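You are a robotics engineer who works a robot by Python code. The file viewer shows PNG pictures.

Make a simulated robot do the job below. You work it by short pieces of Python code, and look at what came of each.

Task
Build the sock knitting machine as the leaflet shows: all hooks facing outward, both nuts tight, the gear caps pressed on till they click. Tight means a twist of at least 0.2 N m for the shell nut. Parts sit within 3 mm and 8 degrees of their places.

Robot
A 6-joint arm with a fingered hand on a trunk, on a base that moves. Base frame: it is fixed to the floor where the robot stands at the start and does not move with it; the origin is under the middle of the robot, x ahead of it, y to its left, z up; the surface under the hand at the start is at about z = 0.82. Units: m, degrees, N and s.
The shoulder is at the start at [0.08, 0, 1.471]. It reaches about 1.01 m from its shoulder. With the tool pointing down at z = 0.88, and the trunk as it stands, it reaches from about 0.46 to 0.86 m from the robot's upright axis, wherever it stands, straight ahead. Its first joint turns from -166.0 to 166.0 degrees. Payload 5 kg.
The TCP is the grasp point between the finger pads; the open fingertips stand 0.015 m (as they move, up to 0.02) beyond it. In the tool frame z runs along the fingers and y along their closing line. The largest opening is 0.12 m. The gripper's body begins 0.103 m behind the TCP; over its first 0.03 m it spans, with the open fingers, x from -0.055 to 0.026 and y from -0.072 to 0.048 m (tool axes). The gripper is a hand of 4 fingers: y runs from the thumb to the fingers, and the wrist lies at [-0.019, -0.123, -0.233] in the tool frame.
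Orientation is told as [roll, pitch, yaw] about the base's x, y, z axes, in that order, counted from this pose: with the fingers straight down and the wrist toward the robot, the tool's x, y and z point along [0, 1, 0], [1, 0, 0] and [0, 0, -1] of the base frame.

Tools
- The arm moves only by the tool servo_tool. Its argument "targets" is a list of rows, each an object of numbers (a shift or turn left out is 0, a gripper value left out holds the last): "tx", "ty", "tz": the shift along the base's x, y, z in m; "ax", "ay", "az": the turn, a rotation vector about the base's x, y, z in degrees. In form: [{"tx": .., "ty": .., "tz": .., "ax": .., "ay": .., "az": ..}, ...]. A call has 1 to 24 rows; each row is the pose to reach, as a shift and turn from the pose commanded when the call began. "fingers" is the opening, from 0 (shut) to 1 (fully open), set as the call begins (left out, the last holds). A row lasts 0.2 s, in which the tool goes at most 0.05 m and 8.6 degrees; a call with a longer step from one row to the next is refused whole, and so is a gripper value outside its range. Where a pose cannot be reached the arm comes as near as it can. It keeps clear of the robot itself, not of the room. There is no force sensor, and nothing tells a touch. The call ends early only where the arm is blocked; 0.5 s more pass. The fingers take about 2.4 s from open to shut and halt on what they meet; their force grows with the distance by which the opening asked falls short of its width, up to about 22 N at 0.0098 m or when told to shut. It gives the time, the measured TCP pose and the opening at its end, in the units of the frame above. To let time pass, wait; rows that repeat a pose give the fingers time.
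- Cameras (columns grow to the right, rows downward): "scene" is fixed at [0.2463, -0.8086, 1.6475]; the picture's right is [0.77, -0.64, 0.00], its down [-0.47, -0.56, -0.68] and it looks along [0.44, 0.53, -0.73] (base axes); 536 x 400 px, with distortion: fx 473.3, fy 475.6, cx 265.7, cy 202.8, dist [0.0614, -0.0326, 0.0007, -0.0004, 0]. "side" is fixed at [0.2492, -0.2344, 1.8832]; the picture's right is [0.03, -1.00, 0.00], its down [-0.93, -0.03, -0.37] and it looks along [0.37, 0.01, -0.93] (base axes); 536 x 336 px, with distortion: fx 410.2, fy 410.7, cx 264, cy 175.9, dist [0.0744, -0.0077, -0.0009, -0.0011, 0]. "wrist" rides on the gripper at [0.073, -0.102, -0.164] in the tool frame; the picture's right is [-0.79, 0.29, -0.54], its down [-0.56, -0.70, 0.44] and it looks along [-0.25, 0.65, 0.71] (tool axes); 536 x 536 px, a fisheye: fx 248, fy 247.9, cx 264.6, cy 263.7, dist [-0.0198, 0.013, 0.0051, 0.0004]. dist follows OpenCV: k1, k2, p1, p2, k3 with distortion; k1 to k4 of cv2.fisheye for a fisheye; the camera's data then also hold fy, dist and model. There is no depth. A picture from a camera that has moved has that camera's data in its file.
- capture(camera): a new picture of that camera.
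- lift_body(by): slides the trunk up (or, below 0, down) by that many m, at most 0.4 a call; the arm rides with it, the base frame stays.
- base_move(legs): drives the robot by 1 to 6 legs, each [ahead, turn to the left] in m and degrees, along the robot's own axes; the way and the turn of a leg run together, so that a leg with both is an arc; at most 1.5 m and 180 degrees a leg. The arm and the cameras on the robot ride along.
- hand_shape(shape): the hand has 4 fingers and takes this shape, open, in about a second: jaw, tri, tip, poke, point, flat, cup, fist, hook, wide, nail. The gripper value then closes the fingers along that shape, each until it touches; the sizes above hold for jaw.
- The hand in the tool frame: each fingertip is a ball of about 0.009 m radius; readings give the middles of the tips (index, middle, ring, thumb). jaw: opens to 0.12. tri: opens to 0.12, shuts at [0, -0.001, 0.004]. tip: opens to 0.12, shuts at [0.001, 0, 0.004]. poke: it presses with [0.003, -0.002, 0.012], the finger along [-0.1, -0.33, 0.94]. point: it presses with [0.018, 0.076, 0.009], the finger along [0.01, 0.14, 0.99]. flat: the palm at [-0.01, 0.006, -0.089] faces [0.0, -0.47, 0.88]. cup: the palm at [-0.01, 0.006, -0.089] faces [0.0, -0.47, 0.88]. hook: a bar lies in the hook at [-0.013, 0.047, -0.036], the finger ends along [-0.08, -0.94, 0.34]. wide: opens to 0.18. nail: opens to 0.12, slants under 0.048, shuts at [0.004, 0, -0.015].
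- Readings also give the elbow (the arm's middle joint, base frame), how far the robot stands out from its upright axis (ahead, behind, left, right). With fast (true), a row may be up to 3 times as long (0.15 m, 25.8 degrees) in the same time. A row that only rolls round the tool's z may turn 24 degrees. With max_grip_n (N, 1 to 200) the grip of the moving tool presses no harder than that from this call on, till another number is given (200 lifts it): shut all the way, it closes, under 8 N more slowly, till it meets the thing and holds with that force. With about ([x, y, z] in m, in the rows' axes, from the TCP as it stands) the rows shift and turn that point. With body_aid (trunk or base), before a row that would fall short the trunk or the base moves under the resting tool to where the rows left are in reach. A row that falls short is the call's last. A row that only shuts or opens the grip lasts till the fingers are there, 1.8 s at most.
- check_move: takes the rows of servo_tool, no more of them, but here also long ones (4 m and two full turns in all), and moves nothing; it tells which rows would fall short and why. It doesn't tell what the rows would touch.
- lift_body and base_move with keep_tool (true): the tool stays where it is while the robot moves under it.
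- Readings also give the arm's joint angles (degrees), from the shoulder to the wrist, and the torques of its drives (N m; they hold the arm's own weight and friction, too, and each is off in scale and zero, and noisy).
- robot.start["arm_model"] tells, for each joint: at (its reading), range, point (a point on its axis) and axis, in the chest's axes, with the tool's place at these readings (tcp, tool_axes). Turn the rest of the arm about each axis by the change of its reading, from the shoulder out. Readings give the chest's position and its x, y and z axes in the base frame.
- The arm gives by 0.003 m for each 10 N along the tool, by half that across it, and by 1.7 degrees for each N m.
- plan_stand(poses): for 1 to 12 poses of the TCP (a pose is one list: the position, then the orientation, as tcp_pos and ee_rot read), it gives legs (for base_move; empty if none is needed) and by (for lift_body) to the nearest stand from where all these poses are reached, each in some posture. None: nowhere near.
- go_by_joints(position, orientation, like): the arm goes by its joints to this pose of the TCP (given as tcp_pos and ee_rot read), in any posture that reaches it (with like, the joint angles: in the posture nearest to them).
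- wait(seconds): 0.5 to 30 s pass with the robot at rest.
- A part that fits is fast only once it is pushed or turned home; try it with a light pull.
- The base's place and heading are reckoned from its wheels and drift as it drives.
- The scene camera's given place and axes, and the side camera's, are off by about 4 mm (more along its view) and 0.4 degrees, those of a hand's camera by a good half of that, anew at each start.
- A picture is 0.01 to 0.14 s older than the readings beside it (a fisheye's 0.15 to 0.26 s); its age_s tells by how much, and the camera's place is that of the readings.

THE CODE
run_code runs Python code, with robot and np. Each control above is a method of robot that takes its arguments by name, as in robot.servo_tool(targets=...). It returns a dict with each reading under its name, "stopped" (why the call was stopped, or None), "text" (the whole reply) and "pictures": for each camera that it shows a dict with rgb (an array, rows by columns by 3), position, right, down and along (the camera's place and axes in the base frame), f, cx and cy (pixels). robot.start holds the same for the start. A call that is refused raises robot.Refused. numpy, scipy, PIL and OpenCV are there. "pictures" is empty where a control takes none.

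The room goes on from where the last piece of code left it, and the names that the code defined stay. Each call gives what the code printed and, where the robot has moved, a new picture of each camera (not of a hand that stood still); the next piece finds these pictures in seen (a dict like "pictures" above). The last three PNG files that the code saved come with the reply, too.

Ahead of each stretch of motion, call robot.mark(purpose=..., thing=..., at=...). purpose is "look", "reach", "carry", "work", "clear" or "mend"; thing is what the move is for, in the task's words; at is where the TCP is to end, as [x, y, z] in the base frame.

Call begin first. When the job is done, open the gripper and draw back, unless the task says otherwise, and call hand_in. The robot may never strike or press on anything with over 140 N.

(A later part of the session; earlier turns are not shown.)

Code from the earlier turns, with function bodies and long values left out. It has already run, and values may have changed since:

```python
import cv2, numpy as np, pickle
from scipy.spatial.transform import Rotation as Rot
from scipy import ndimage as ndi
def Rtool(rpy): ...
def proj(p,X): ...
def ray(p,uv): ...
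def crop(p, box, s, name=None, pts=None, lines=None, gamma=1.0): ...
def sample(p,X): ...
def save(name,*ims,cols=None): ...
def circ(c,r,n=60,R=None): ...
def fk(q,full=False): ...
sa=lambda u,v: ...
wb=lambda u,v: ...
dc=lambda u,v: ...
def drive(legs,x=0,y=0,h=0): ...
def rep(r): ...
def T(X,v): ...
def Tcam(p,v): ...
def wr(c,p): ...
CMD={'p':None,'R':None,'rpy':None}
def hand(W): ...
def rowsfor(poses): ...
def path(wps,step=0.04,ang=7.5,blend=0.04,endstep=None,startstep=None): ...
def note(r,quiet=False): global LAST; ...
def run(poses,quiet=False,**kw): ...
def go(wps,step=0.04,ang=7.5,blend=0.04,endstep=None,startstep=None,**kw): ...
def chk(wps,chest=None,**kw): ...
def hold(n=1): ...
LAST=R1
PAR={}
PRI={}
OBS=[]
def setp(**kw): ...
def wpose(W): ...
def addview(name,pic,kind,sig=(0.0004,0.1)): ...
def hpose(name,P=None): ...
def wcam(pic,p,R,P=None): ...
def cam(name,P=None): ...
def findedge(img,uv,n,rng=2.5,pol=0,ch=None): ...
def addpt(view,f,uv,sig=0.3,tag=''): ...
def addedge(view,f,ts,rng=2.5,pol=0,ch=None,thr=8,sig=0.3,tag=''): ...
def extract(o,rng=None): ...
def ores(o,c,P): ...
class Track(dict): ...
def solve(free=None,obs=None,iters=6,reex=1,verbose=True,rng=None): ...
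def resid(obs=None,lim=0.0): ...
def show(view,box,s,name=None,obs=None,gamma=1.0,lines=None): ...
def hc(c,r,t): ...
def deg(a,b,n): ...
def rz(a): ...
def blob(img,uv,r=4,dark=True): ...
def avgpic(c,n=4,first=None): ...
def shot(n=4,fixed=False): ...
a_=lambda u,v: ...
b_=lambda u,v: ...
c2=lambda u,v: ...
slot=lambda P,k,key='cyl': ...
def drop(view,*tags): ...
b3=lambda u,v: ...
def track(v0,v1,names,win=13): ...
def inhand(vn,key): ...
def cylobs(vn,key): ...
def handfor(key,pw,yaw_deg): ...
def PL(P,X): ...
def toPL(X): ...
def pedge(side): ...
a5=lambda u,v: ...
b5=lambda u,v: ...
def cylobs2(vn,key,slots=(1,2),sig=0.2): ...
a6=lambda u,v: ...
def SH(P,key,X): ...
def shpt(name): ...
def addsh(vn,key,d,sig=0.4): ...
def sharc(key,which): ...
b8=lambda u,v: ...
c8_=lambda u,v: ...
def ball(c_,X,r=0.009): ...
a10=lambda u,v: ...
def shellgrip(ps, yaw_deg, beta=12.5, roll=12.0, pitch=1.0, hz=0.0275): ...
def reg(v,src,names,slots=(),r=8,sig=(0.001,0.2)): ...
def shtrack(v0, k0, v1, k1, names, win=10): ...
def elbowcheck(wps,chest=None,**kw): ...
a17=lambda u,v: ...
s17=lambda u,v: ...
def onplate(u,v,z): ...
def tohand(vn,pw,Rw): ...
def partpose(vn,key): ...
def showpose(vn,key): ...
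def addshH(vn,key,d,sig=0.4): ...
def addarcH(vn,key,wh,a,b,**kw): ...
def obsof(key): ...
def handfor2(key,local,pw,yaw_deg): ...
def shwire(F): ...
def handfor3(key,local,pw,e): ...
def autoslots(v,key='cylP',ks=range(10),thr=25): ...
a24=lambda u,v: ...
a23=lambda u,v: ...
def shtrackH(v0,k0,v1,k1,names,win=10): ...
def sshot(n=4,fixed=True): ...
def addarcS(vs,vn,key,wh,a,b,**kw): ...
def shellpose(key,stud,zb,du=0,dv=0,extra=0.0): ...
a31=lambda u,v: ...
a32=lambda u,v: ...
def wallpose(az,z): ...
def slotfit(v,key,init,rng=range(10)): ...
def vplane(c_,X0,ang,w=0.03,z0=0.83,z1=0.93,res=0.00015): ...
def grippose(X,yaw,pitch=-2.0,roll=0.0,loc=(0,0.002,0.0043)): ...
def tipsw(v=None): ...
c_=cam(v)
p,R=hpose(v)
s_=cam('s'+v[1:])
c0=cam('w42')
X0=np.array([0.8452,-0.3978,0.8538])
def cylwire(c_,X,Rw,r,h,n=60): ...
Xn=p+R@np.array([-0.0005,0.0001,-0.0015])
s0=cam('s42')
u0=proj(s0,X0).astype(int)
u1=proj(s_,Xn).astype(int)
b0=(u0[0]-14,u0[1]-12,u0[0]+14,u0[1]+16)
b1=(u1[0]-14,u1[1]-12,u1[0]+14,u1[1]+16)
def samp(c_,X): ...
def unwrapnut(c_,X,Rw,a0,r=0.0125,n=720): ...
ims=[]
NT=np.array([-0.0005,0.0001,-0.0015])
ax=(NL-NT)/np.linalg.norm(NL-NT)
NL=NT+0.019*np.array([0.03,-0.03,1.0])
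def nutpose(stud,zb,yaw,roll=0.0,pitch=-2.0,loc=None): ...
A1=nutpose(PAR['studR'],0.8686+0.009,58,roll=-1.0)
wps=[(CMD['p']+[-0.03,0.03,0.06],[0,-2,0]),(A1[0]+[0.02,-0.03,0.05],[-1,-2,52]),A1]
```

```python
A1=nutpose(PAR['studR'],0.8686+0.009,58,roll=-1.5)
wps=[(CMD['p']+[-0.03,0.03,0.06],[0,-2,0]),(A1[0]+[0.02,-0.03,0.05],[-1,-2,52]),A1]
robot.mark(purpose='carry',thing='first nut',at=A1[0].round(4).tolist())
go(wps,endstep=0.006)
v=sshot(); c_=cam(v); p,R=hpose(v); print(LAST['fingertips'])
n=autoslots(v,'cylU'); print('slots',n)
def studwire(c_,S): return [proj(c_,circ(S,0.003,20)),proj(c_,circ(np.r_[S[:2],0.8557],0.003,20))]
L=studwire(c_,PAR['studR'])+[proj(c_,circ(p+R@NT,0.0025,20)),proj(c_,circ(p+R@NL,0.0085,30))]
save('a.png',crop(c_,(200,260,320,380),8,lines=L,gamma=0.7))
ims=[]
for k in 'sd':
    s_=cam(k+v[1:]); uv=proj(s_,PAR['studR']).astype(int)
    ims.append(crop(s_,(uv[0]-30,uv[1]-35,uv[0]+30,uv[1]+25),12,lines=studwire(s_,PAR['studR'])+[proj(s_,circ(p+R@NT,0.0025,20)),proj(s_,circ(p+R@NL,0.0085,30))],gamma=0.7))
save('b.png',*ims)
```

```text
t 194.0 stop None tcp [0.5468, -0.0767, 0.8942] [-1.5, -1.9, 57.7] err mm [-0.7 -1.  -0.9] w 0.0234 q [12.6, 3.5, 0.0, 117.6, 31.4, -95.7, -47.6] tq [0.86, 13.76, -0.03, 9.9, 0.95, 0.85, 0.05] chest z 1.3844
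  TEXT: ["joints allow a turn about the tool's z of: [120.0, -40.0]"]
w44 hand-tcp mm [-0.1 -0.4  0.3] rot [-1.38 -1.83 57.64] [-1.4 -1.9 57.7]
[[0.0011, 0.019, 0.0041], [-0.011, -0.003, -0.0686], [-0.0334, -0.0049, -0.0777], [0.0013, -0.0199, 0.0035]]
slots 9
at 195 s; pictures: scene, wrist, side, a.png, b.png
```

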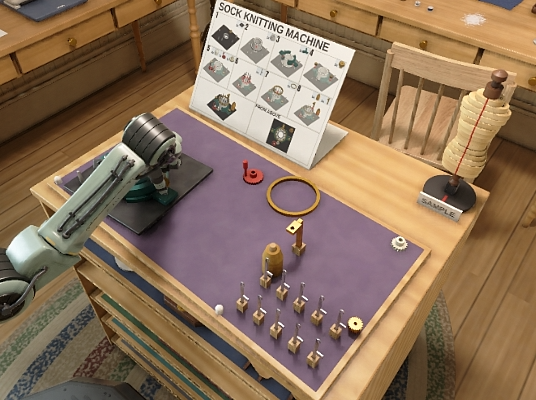

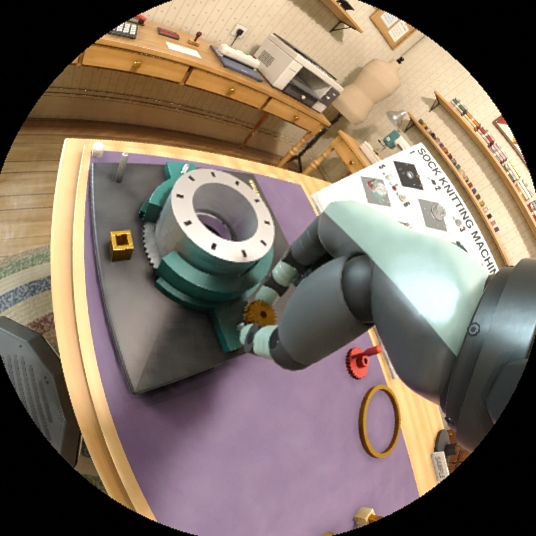

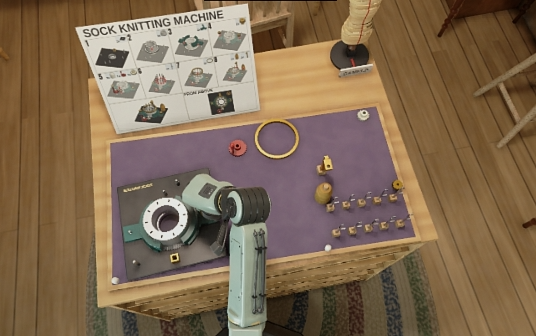

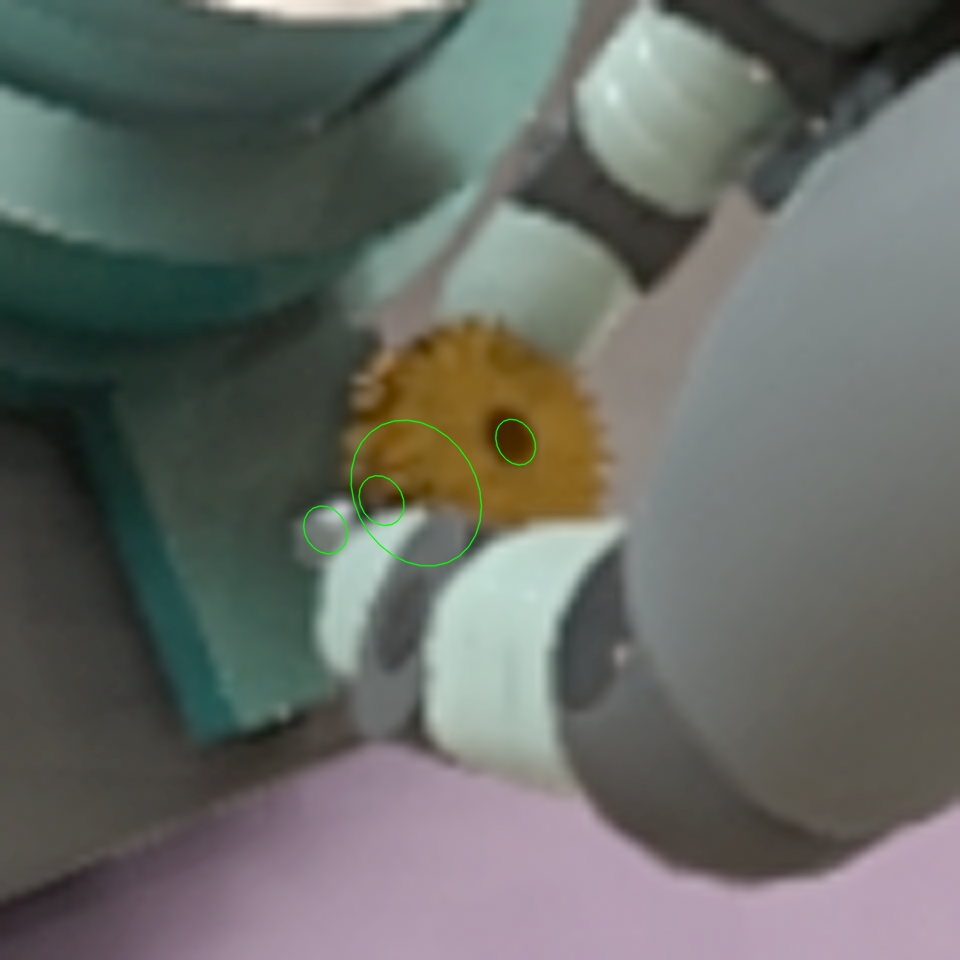

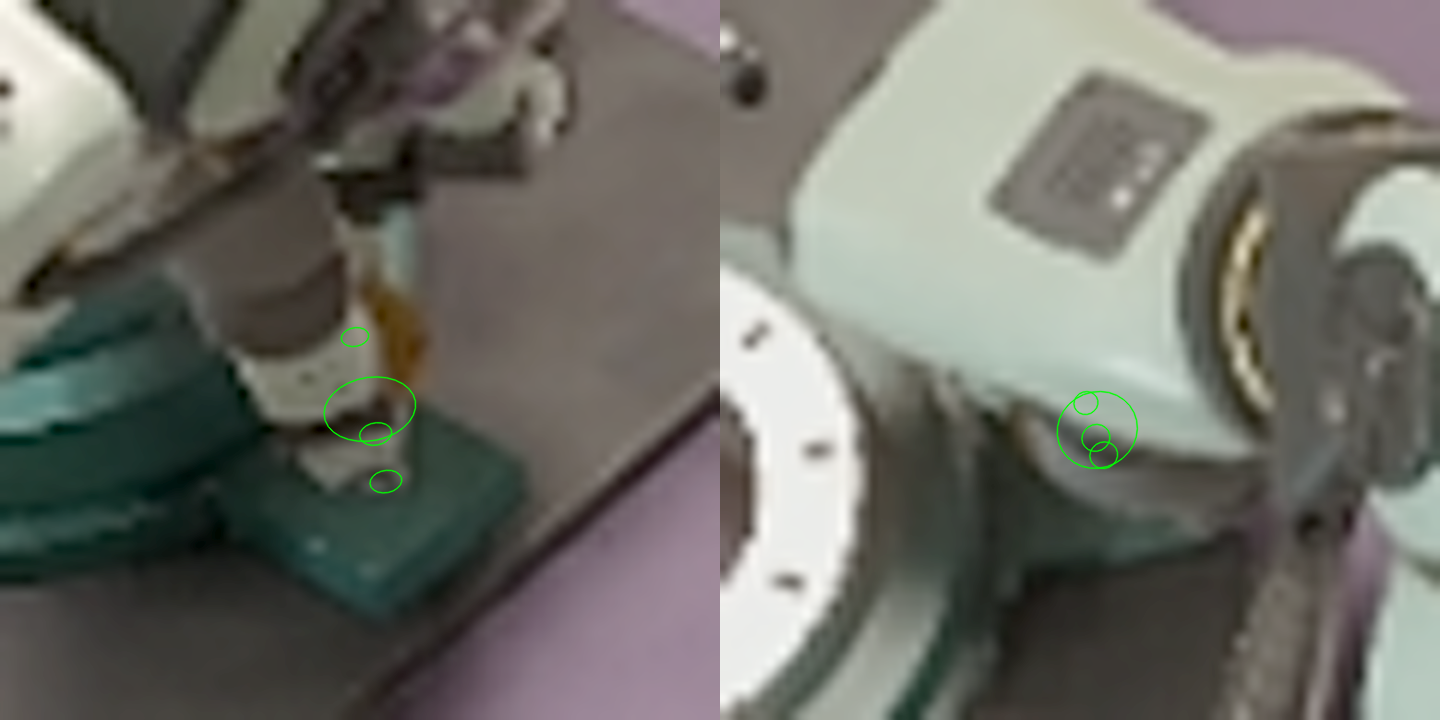

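```python
PRI['v_'+v]=(np.zeros(6),np.array([.0007]*3+[np.radians(.15)]*3)); solve(['v_'+v]); resid([o for o in OBS if o['view']==v],0.4)
p,R=hpose(v); print('hand-cmd',(p-CMD['p'])*1e3,'bottom',p+R@NL, (p+R@NL-PAR['studR'])*1e3)
d=PAR['studR']-(p+R@NL)
P0=CMD['p']+[d[0],d[1],0]; e0=CMD['rpy'].copy(); zc=CMD['p'][2]+d[2]
run([(np.r_[P0[:2],zc+0.006],e0),(np.r_[P0[:2],zc+0.003],e0),(np.r_[P0[:2],zc+0.001],e0)])
run([(np.r_[P0[:2],zc-0.001],e0),(np.r_[P0[:2],zc-0.0025],e0)])
def nutlook(S,box=(200,260,320,380)):
    global v,c_,p,R
    v=sshot(); c_=cam(v); n=autoslots(v,'cylU'); 
    PRI['v_'+v]=(np.zeros(6),np.array([.0007]*3+[np.radians(.15)]*3))
    if n: solve(['v_'+v],verbose=False)
    c_=cam(v); p,R=hpose(v); print('slots',n,'hand-cmd',((p-CMD['p'])*1e3).round(1),'w',LAST['grip_width'],'tq',LAST['joint torques'])
    uv=blob(c_['rgb'],proj(c_,p+R@NT),5); r=ray(c_,uv); 
    t=np.linalg.lstsq(r[:2,None],S[:2]-c_['position'][:2],rcond=None)[0][0]; X=c_['position']+t*r
    print('hole uv',uv,'on stud axis: z %.4f'%X[2],'miss mm',((X-S)[:2]*1e3).round(1),'in tool',(R.T@(X-p)*1e3).round(1))
    L=studwire(c_,S)+[proj(c_,circ(p+R@NT,0.0025,20))]
    ims=[crop(c_,box,6,lines=L,gamma=0.7)]
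    s_=cam('s'+v[1:]); uv=proj(s_,S).astype(int)
    ims.append(crop(s_,(uv[0]-30,uv[1]-35,uv[0]+30,uv[1]+25),12,lines=studwire(s_,S),gamma=0.7))
    save('a.png',*ims)
nutlook(PAR['studR'])
```

```text
v_w44 [ 0.6  0.2  0.7 -0.  -0.3 -1.2] +- [0.2 0.3 0.4 2.1 2.2 1.8]
  w44 slot8 2 rms 0.47 med -0.35 [-0.  -0.7]
hand-cmd [-0.048  -1.1721  0.1038] bottom [ 0.5478 -0.077   0.8777] [-0.0936 -1.1921  9.027 ]
t 195.4 stop None tcp [0.5478, -0.0756, 0.8868] [-1.3, -1.9, 57.6] err mm [ 0.2 -1.1 -0.3] w 0.0239 q [12.4, 3.1, 0.0, 116.8, 31.4, -94.5, -48.1] tq [0.81, 13.21, -0.11, 9.65, 0.96, 0.84, 0.02] chest z 1.3844
  TEXT: ["joints allow a turn about the tool's z of: [120.0, -40.0]"]
t 196.1 stop None tcp [0.5483, -0.076, 0.8819] [-1.5, -1.9, 57.6] err mm [ 0.7 -1.5 -1.7] w 0.0239 q [12.5, 2.9, 0.0, 116.2, 31.3, -93.9, -48.5] tq [0.41, 13.51, -0.26, 9.91, 0.96, 0.81, 0.03] chest z 1.3844
  TEXT: ["joints allow a turn about the tool's z of: [120.0, -40.0]"]
w45 hand-tcp mm [-1.2 -0.8  1.5] rot [-1.57 -1.84 57.7 ] [-1.5 -1.9 57.6]
slots 8 hand-cmd [ 0.2 -1.1 -0.3] w 0.0239 tq [0.15, 13.7, -0.28, 10.06, 0.98, 0.8, 0.07]
hole uv [263.1824 314.0499] on stud axis: z 0.8846 miss mm [-0.3  0.6] in tool [ 0.3  0.4 -1.4]
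at 197 s; pictures: scene, wrist, side, a.png
```

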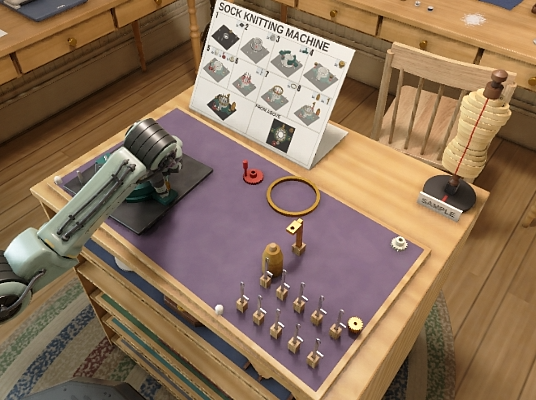

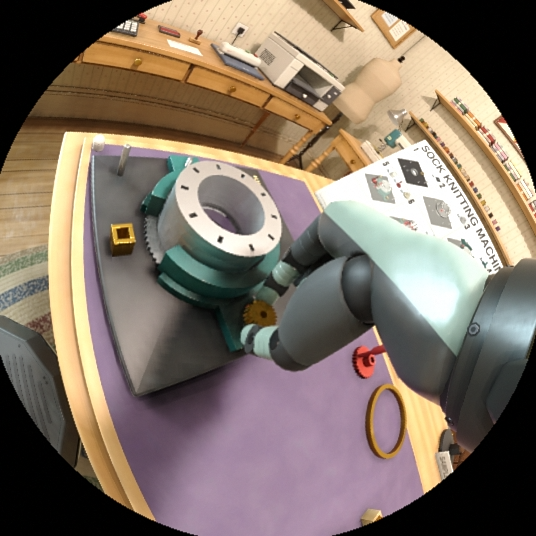

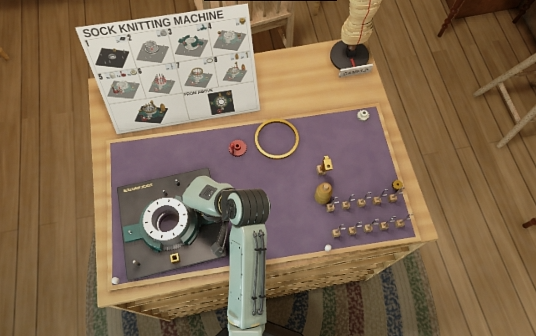

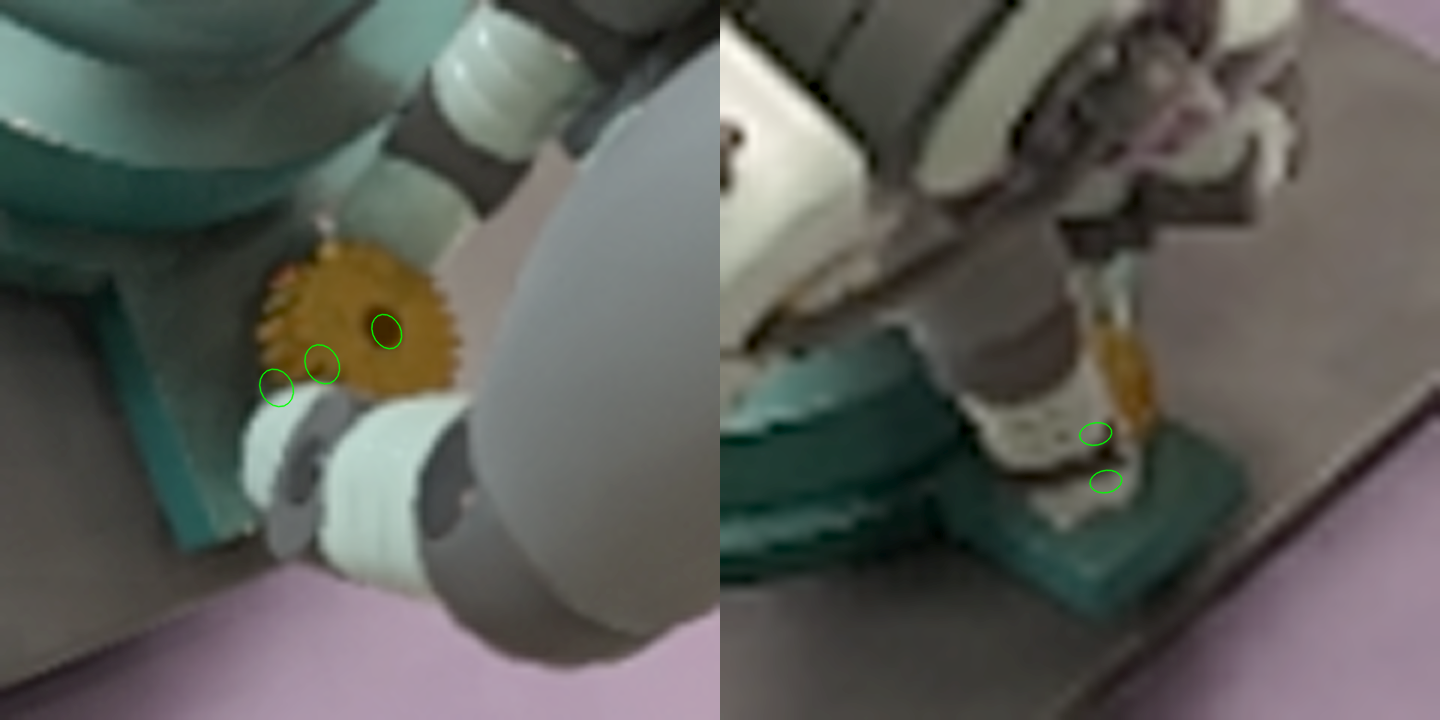

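```python
def tq(): return np.array(LAST['joint torques'])
t0=tq()
for i in range(4):
    run([(CMD['p']+[0,0,-0.002],CMD['rpy'].copy())],quiet=True); d=tq()-t0; print(CMD['p'][2].round(4),LAST['tcp_pos'],d.round(2),LAST['grip_width'])
    if d[3]<-0.7 : break
nutlook(PAR['studR'])
```

```text
0.8816 [0.5482, -0.0759, 0.8821] [ 0.31 -0.36 -0.05 -0.34  0.03  0.    0.  ] 0.0239
0.8796 [0.5485, -0.0756, 0.8808] [-1.2  -2.22  0.14 -1.07  0.17 -0.47  0.1 ] 0.0239
w46 hand-tcp mm [-1.3 -1.  -0.9] rot [-1.61 -1.91 57.55] [-1.5 -2.  57.6]
slots 8 hand-cmd [ 0.6 -1.4  1.1] w 0.0239 tq [-1.5, 11.17, -0.24, 8.96, 1.24, 0.29, 0.15]
hole uv [264.4092 314.858 ] on stud axis: z 0.8832 miss mm [ 0.3 -0.8] in tool [-0.4 -0.4 -2.5]
at 198 s; pictures: scene, wrist, side, a.png
```

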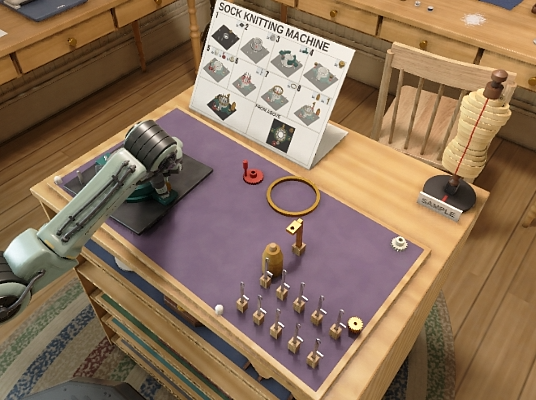

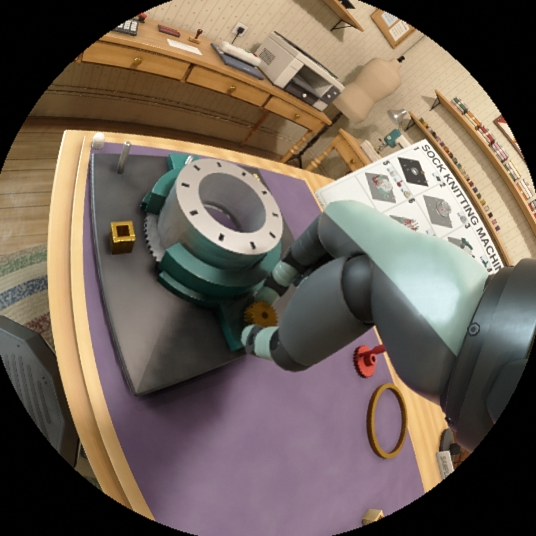

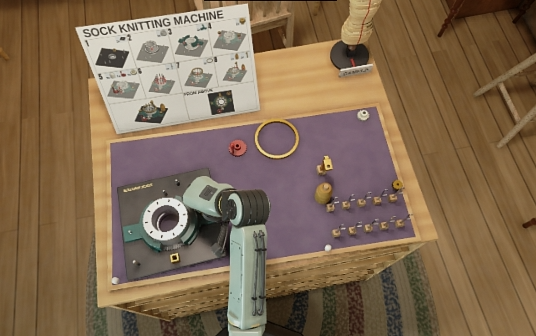

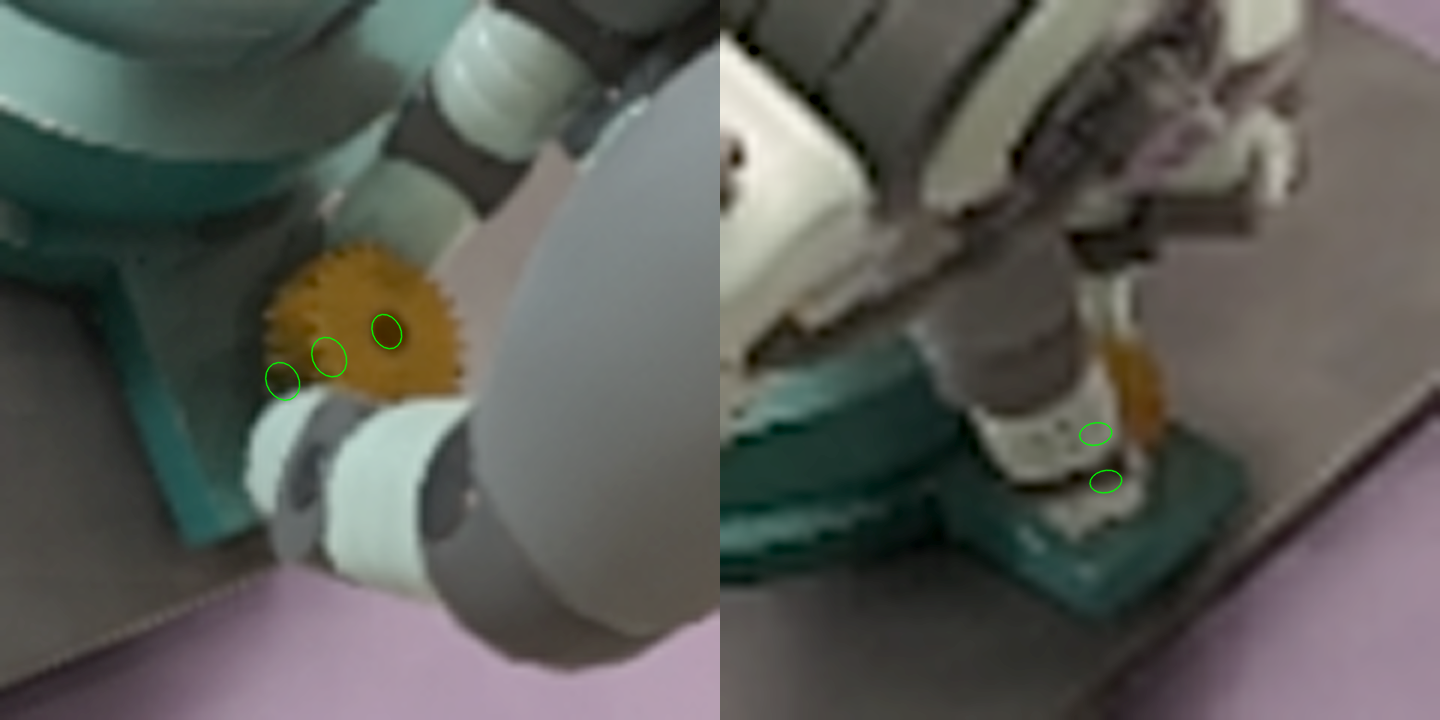

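```python
NA=np.array([0.0008,-0.0005,0.004])
CN=CMD['p']+Rtool(CMD['rpy'])@NA+[0.0003,-0.0008,0.0003]; print(CN)
def turnposes(C,y0,y1,dz=0.0,n=None,roll=-1.5,pitch=-2.0,loc=None):
    loc=NA if loc is None else loc
    n=n or int(np.ceil(abs(y1-y0)/8.0)); out=[]
    for t in np.arange(1,n+1)/n:
        out.append(grippose(C+[0,0,dz*t],y0+(y1-y0)*t,pitch,roll,loc))
    return out
robot.mark(purpose='work',thing='first nut',at=CMD['p'].round(4).tolist())
ps=turnposes(CN,58,14,dz=-0.0003)
run(ps); nutlook(PAR['studR'])
```

```text
[ 0.5471 -0.0752  0.8758]
t 199.8 stop None tcp [0.5486, -0.0759, 0.8809] [-1.4, -2.3, 13.9] err mm [ 1.  -0.1  1.3] w 0.0239 q [-0.7, -5.2, 0.0, 124.5, -0.8, -79.9, -1.0] tq [1.45, 8.47, -0.21, 10.37, 0.01, 0.7, -0.03] chest z 1.3865
  TEXT: ["joints allow a turn about the tool's z of: [80.0, -80.0]"]
w47 hand-tcp mm [-1.4 -2.  -0.6] rot [-1.49 -2.29 13.88] [-1.4 -2.3 13.9]
slots 10 hand-cmd [ 0.6 -0.4  1.3] w 0.0239 tq [0.76, 8.71, -0.14, 10.01, -0.02, 0.64, 0.01]
hole uv [263.9218 314.3523] on stud axis: z 0.8835 miss mm [-0.1 -0.3] in tool [ 0.2 -0.3 -2.6]
at 200 s; pictures: scene, wrist, side, a.png
```

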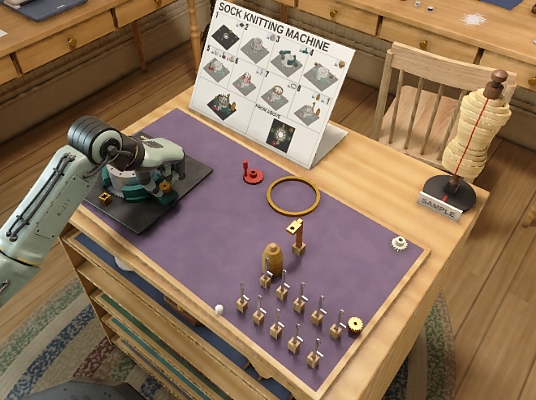

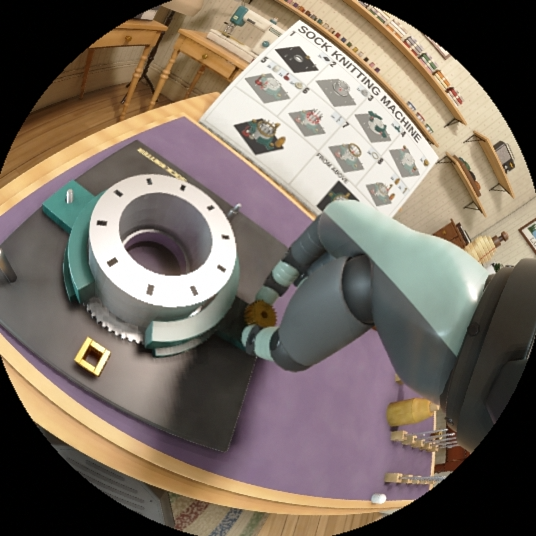

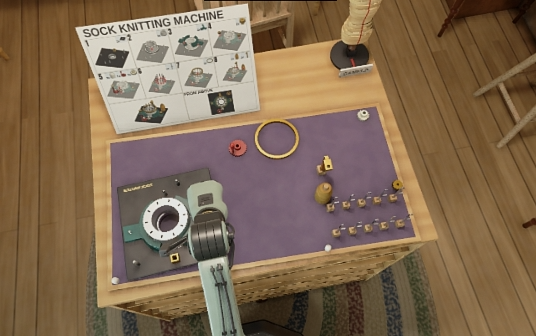

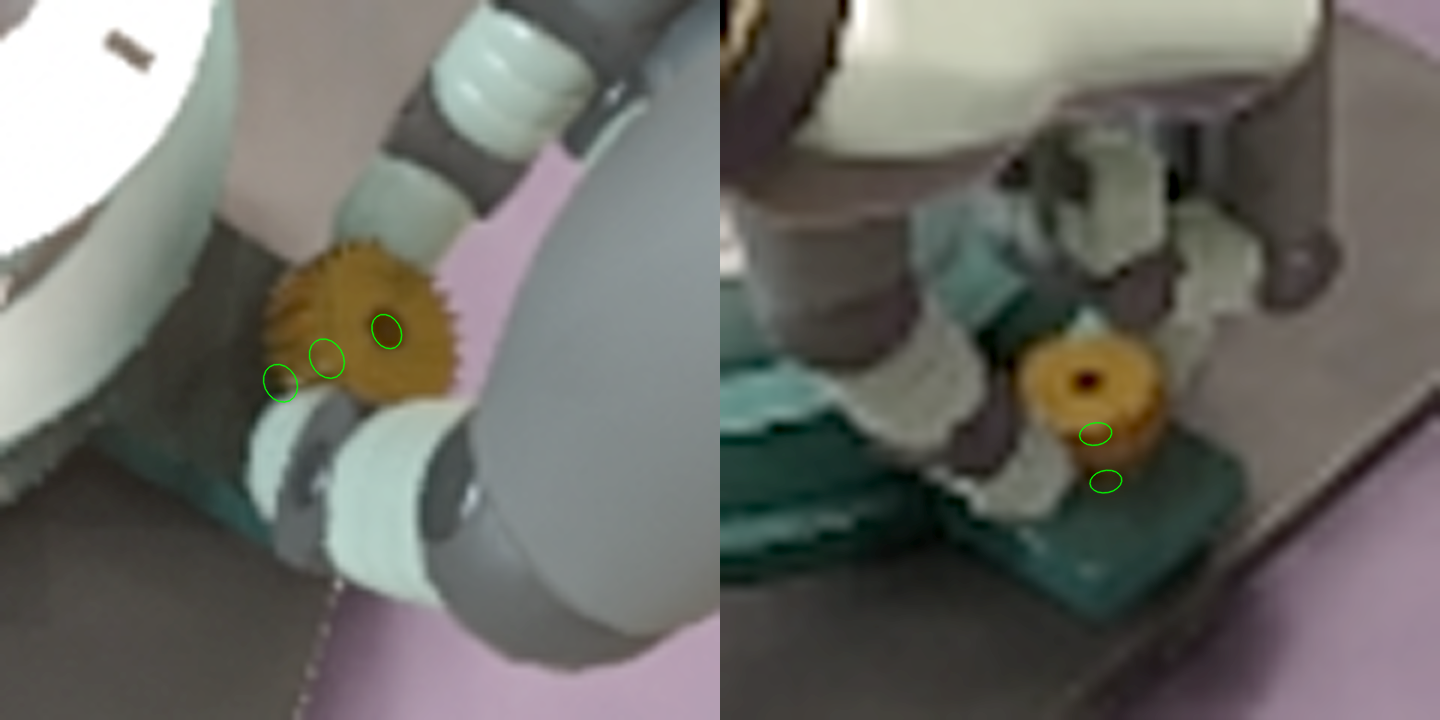

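```python
CN=CN+[0,0,-0.0003]
run(turnposes(CN,14,-30,dz=-0.0003)); CN=CN+[0,0,-0.0003]; nutlook(PAR['studR']); print(tipsw(v)); print(np.hypot(*(tipsw(v)[:,:2]-PAR['cylU'][:2]).T))
```

```text
t 201.8 stop None tcp [0.5481, -0.0758, 0.8805] [-1.2, -2.5, -30.3] err mm [1.  0.2 1.2] w 0.0239 q [-16.4, 0.1, 0.0, 118.7, -34.1, -95.9, 48.5] tq [-0.38, 10.19, -0.35, 8.06, -0.33, 0.11, 0.03] chest z 1.3865
  TEXT: ["joints allow a turn about the tool's z of: [30.0, -130.0]"]
w48 hand-tcp mm [ 0.1 -0.6 -0.8] rot [ -1.45  -2.26 -30.28] [ -1.5  -2.5 -30.3]
slots 10 hand-cmd [ 0.7 -0.3  1.2] w 0.0239 tq [-0.14, 10.28, -0.11, 8.38, -0.32, 0.02, -0.05]
hole uv [263.5876 313.0832] on stud axis: z 0.8834 miss mm [0.6 0.3] in tool [ 1.   0.4 -3. ]
[[ 0.5647 -0.0854  0.8766]
 [ 0.538  -0.0813  0.9491]
 [ 0.5248 -0.0992  0.9587]
 [ 0.5325 -0.0667  0.8776]]
[0.1135 0.1023 0.1191 0.0871]
at 202 s; pictures: scene, wrist, side, a.png
```

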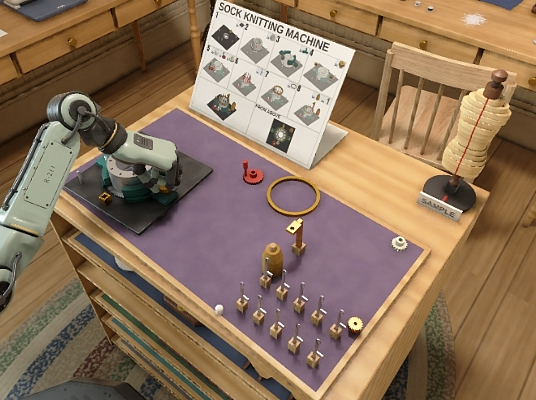

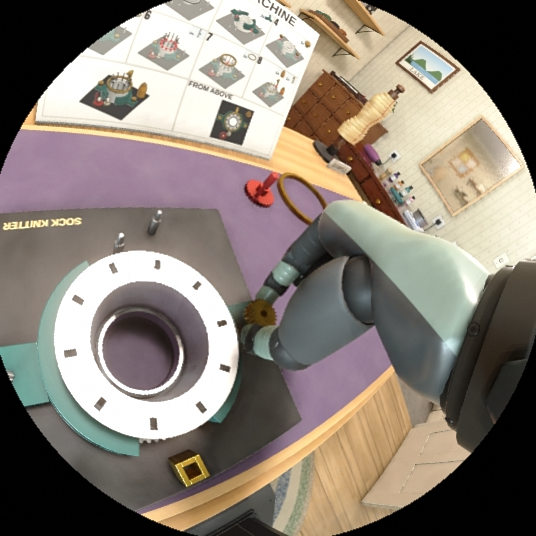

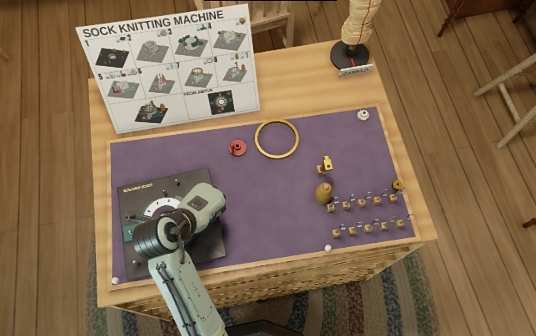

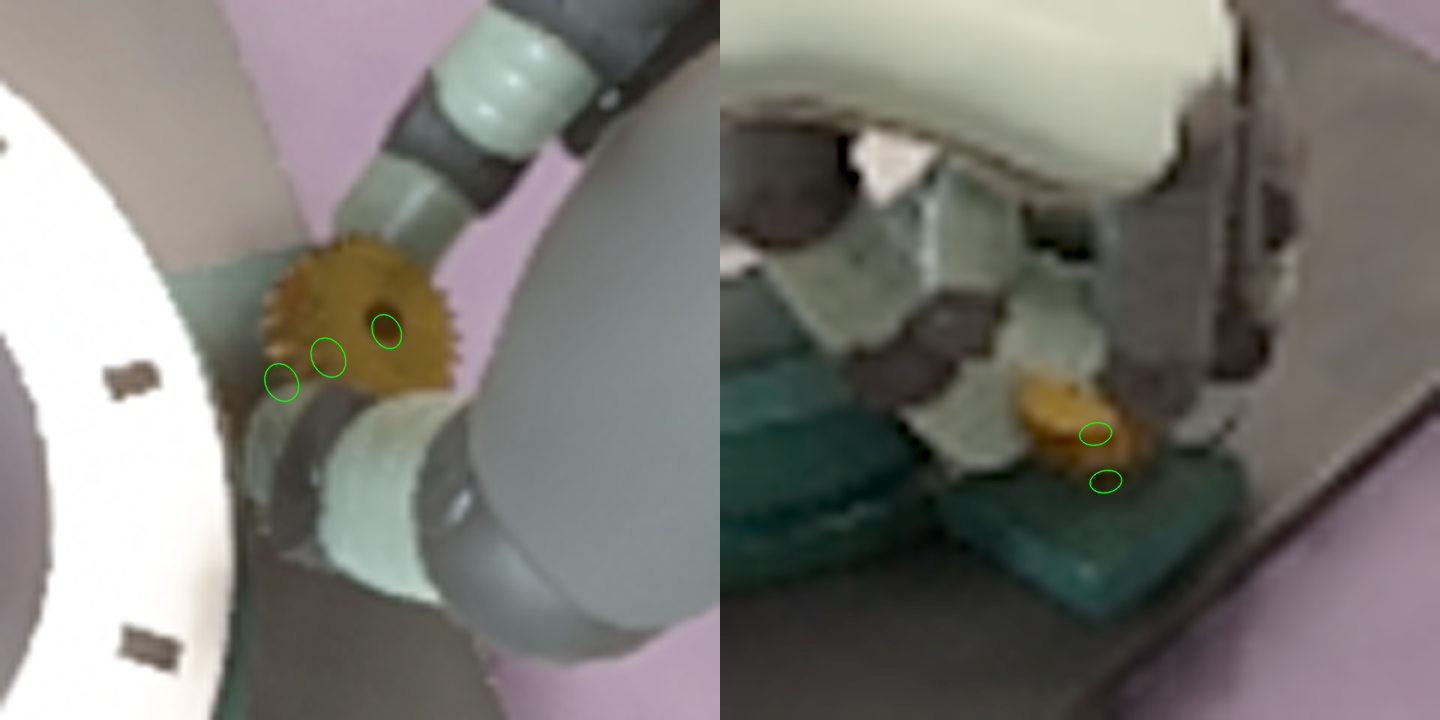

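```python
run(hold(2),fingers=0.28)
CN=CN+[0,0,0.0005]
run(turnposes(CN,-30,14)); nutlook(PAR['studR']); print(tipsw(v))
s_=cam('s'+v[1:]); S=PAR['studR']; uv=proj(s_,S).astype(int); b=(uv[0]-16,uv[1]-16,uv[0]+16,uv[1]+14)
uvs=blob(s_['rgb'],proj(s_,np.r_[S[:2],0.8835]),2.5); r=ray(s_,uvs); t=np.linalg.lstsq(r[:2,None],S[:2]-s_['position'][:2],rcond=None)[0][0]; print(s_['position']+t*r)
Xn=np.r_[S[:2],0.8834]
save('b.png',crop(s_,b,24,gamma=0.6),crop(s_,b,24,gamma=0.6,lines=cylwire(s_,Xn,np.eye(3),0.0132,0.0105)+[proj(s_,circ(Xn-[0,0,0.019],0.0085))]))
```

```text
t 203.8 stop None tcp [0.5471, -0.0759, 0.8783] [-1.5, -2.3, -30.0] err mm [ 0.   0.1 -1. ] w 0.0338 q [-16.4, 0.1, 0.0, 118.6, -33.9, -95.9, 48.2] tq [0.2, 12.85, -0.17, 10.22, -0.62, 0.82, 0.05] chest z 1.3865
  TEXT: ["joints allow a turn about the tool's z of: [30.0, -130.0]"]
t 206.1 stop None tcp [0.5473, -0.0774, 0.8782] [-1.8, -2.1, 13.7] err mm [-0.3 -1.6 -1.6] w 0.0347 q [-1.0, -5.2, 0.0, 124.2, -1.4, -79.9, -0.9] tq [-0.06, 11.07, -0.19, 10.27, 0.13, 1.13, 0.08] chest z 1.3865
  TEXT: ["joints allow a turn about the tool's z of: [80.0, -80.0]"]
w49 hand-tcp mm [ 0.1  0.8 -0.2] rot [-1.83 -1.97 13.79] [-1.8 -2.1 13.7]
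slots 10 hand-cmd [ 0.2 -0.9 -0.7] w 0.0347 tq [0.43, 10.68, -0.19, 10.47, 0.18, 1.22, 0.09]
hole uv [264.834  313.0333] on stud axis: z 0.8833 miss mm [-0.1 -0.3] in tool [ 0.5  0.3 -4.2]
[[ 0.5727 -0.0697  0.8753]
 [ 0.5441 -0.086   0.934 ]
 [ 0.545  -0.1096  0.9448]
 [ 0.5221 -0.0831  0.8751]]
[ 0.5481 -0.0758  0.8822]
at 207 s; pictures: scene, wrist, side, a.png, b.png
```

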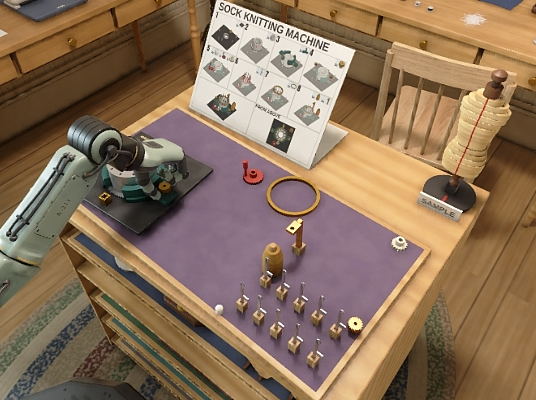

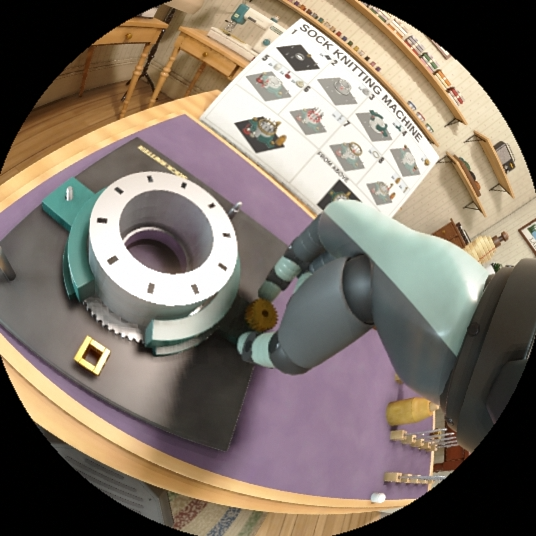

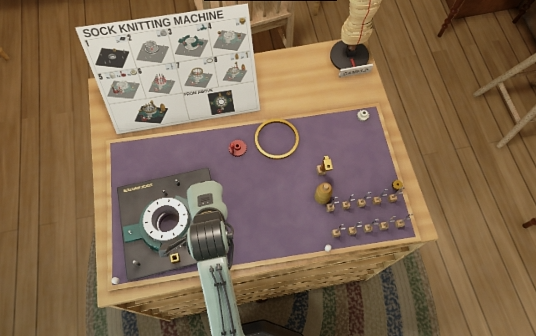

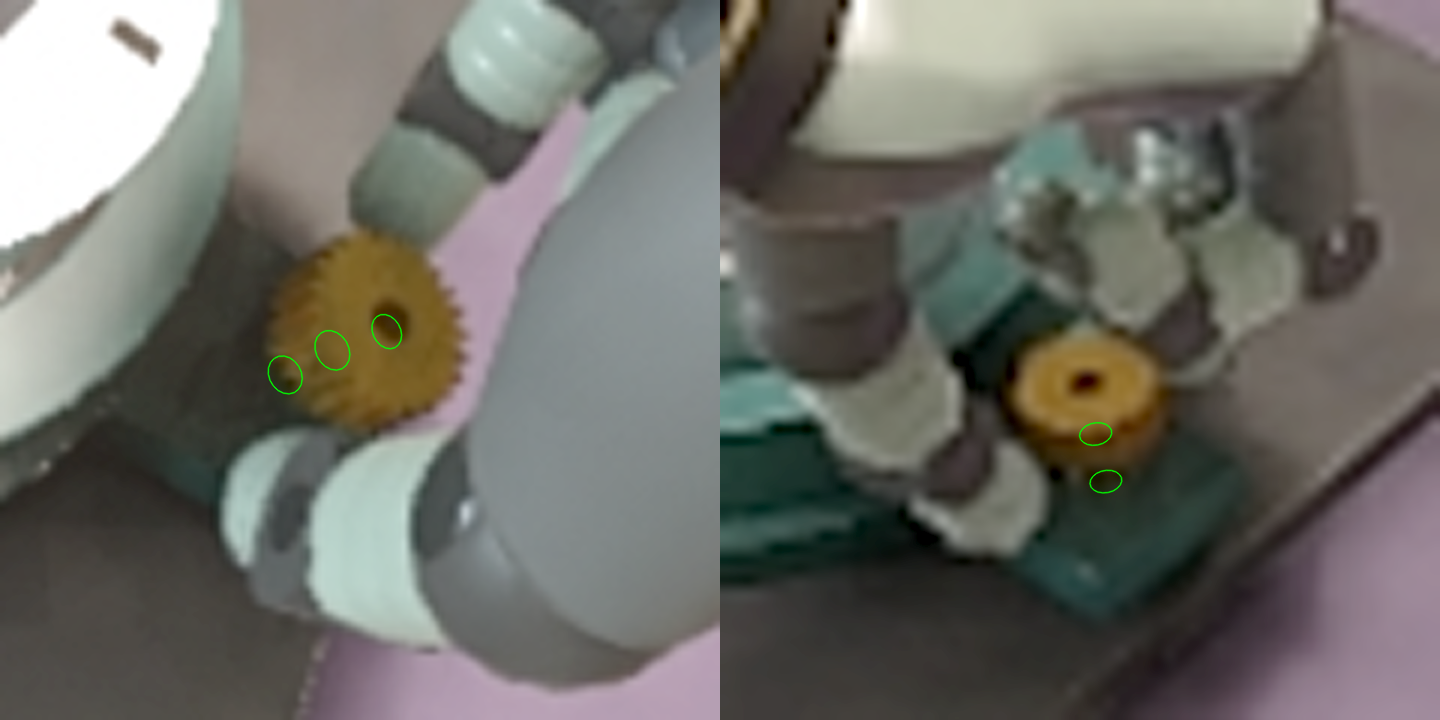

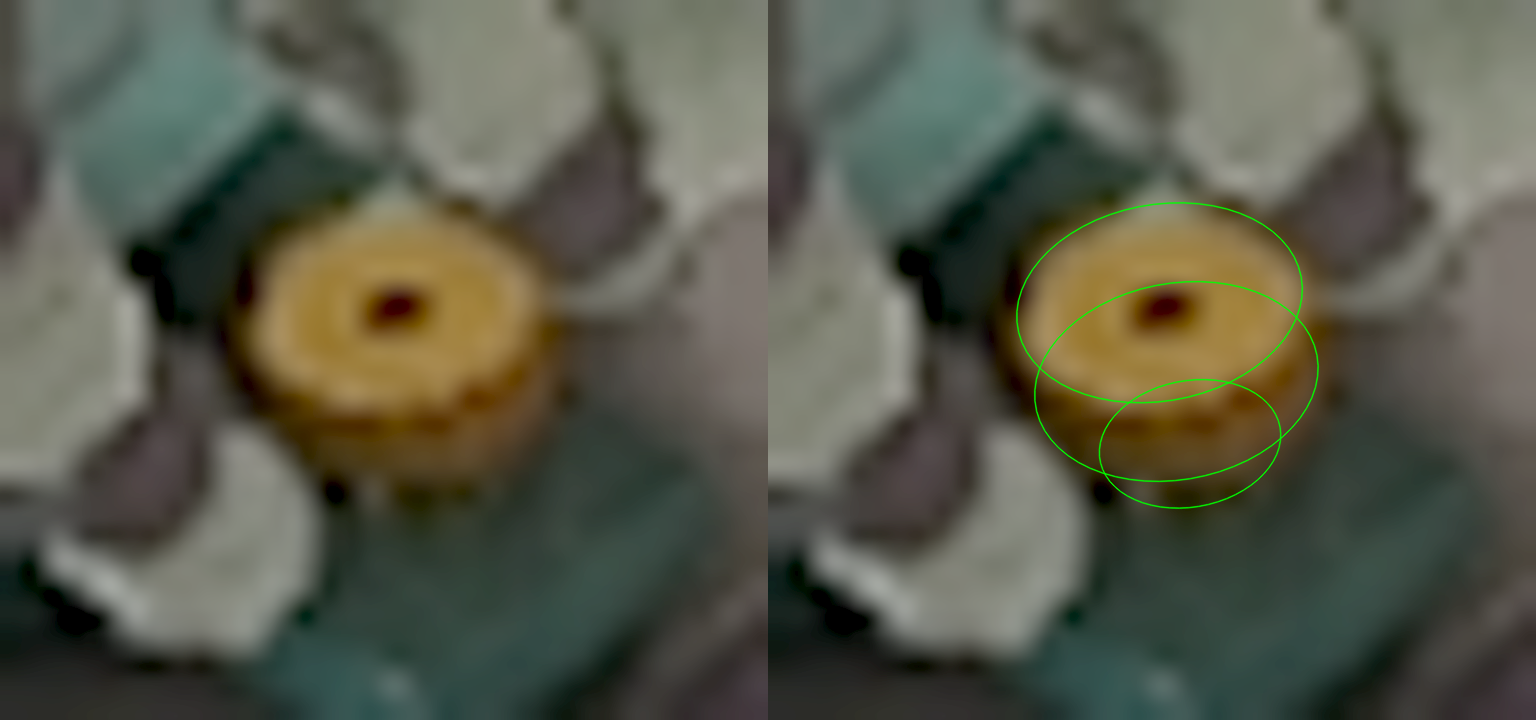

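```python
CN=CN+[0,0.0005,0.0015]
def stroke(y0=60,y1=-32,dz=-0.0005,back=True,force=14,upto=None):
    global CN
    if abs(CMD['rpy'][2]-y0)>0.5: run(turnposes(CN,CMD['rpy'][2],y0),quiet=True)
    run(hold(1),quiet=True,fingers=0.0,max_grip_n=force); a=(LAST['tcp_pos'],LAST['grip_width'],tq())
    run(turnposes(CN,y0,y1,dz=dz),quiet=True); CN=CN+[0,0,dz]
    print('t',LAST['time_s'],'grip',a[0],a[1],a[2],'\n   end',LAST['tcp_pos'],LAST['ee_rot'],LAST['grip_width'],tq())
    if back:
        run(hold(1),quiet=True,fingers=0.28); print('   open',LAST['tcp_pos'],LAST['grip_width'],tq())
def nutz():
    s_=cam('s'+v[1:]); S=SN; uvs=blob(s_['rgb'],proj(s_,np.r_[S[:2],CN[2]+0.005]),2.8); r=ray(s_,uvs); t=np.linalg.lstsq(r[:2,None],S[:2]-s_['position'][:2],rcond=None)[0][0]; print('scene hole',uvs,s_['position']+t*r)
SN=PAR['studR']
stroke(); stroke()
run(turnposes(CN,-32,14),quiet=True); nutlook(SN); nutz()
```

```text
t 212.6 grip [0.5478, -0.0748, 0.8798] 0.0226 [ 0.3  14.12 -0.24 10.3   0.98  0.83  0.11] 
   end [0.5489, -0.0756, 0.8804] [-1.4, -2.5, -32.2] 0.0228 [-0.05  9.65  0.09  9.07 -0.67 -0.35 -0.12]
   open [0.5464, -0.0764, 0.8795] 0.0349 [ 0.53 13.08 -0.44 10.06 -0.5   0.8   0.  ]
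t 221.4 grip [0.5474, -0.0758, 0.8796] 0.0226 [-0.68 13.92 -0.27 10.16  1.15  0.75  0.16] 
   end [0.5471, -0.0762, 0.8796] [-1.2, -2.4, -32.1] 0.022 [ 0.84 11.56 -0.36  9.45 -0.6   0.3  -0.06]
   open [0.5465, -0.0767, 0.8792] 0.0332 [-0.12 12.81 -0.16  9.69 -0.63  0.76  0.11]
w50 hand-tcp mm [ 0.4 -1.1  0.3] rot [-1.73 -2.38 13.88] [-1.6 -2.5 13.9]
slots 10 hand-cmd [-0.3 -0.4 -0.4] w 0.0342 tq [0.01, 9.78, -0.22, 10.61, 0.1, 1.24, 0.08]
hole uv [265.1397 313.8606] on stud axis: z 0.8829 miss mm [-0.1 -0.3] in tool [-0.5  0.5 -3. ]
scene hole [164.0781 185.5287] [ 0.5482 -0.0759  0.8819]
at 225 s; pictures: scene, wrist, side, a.png
```

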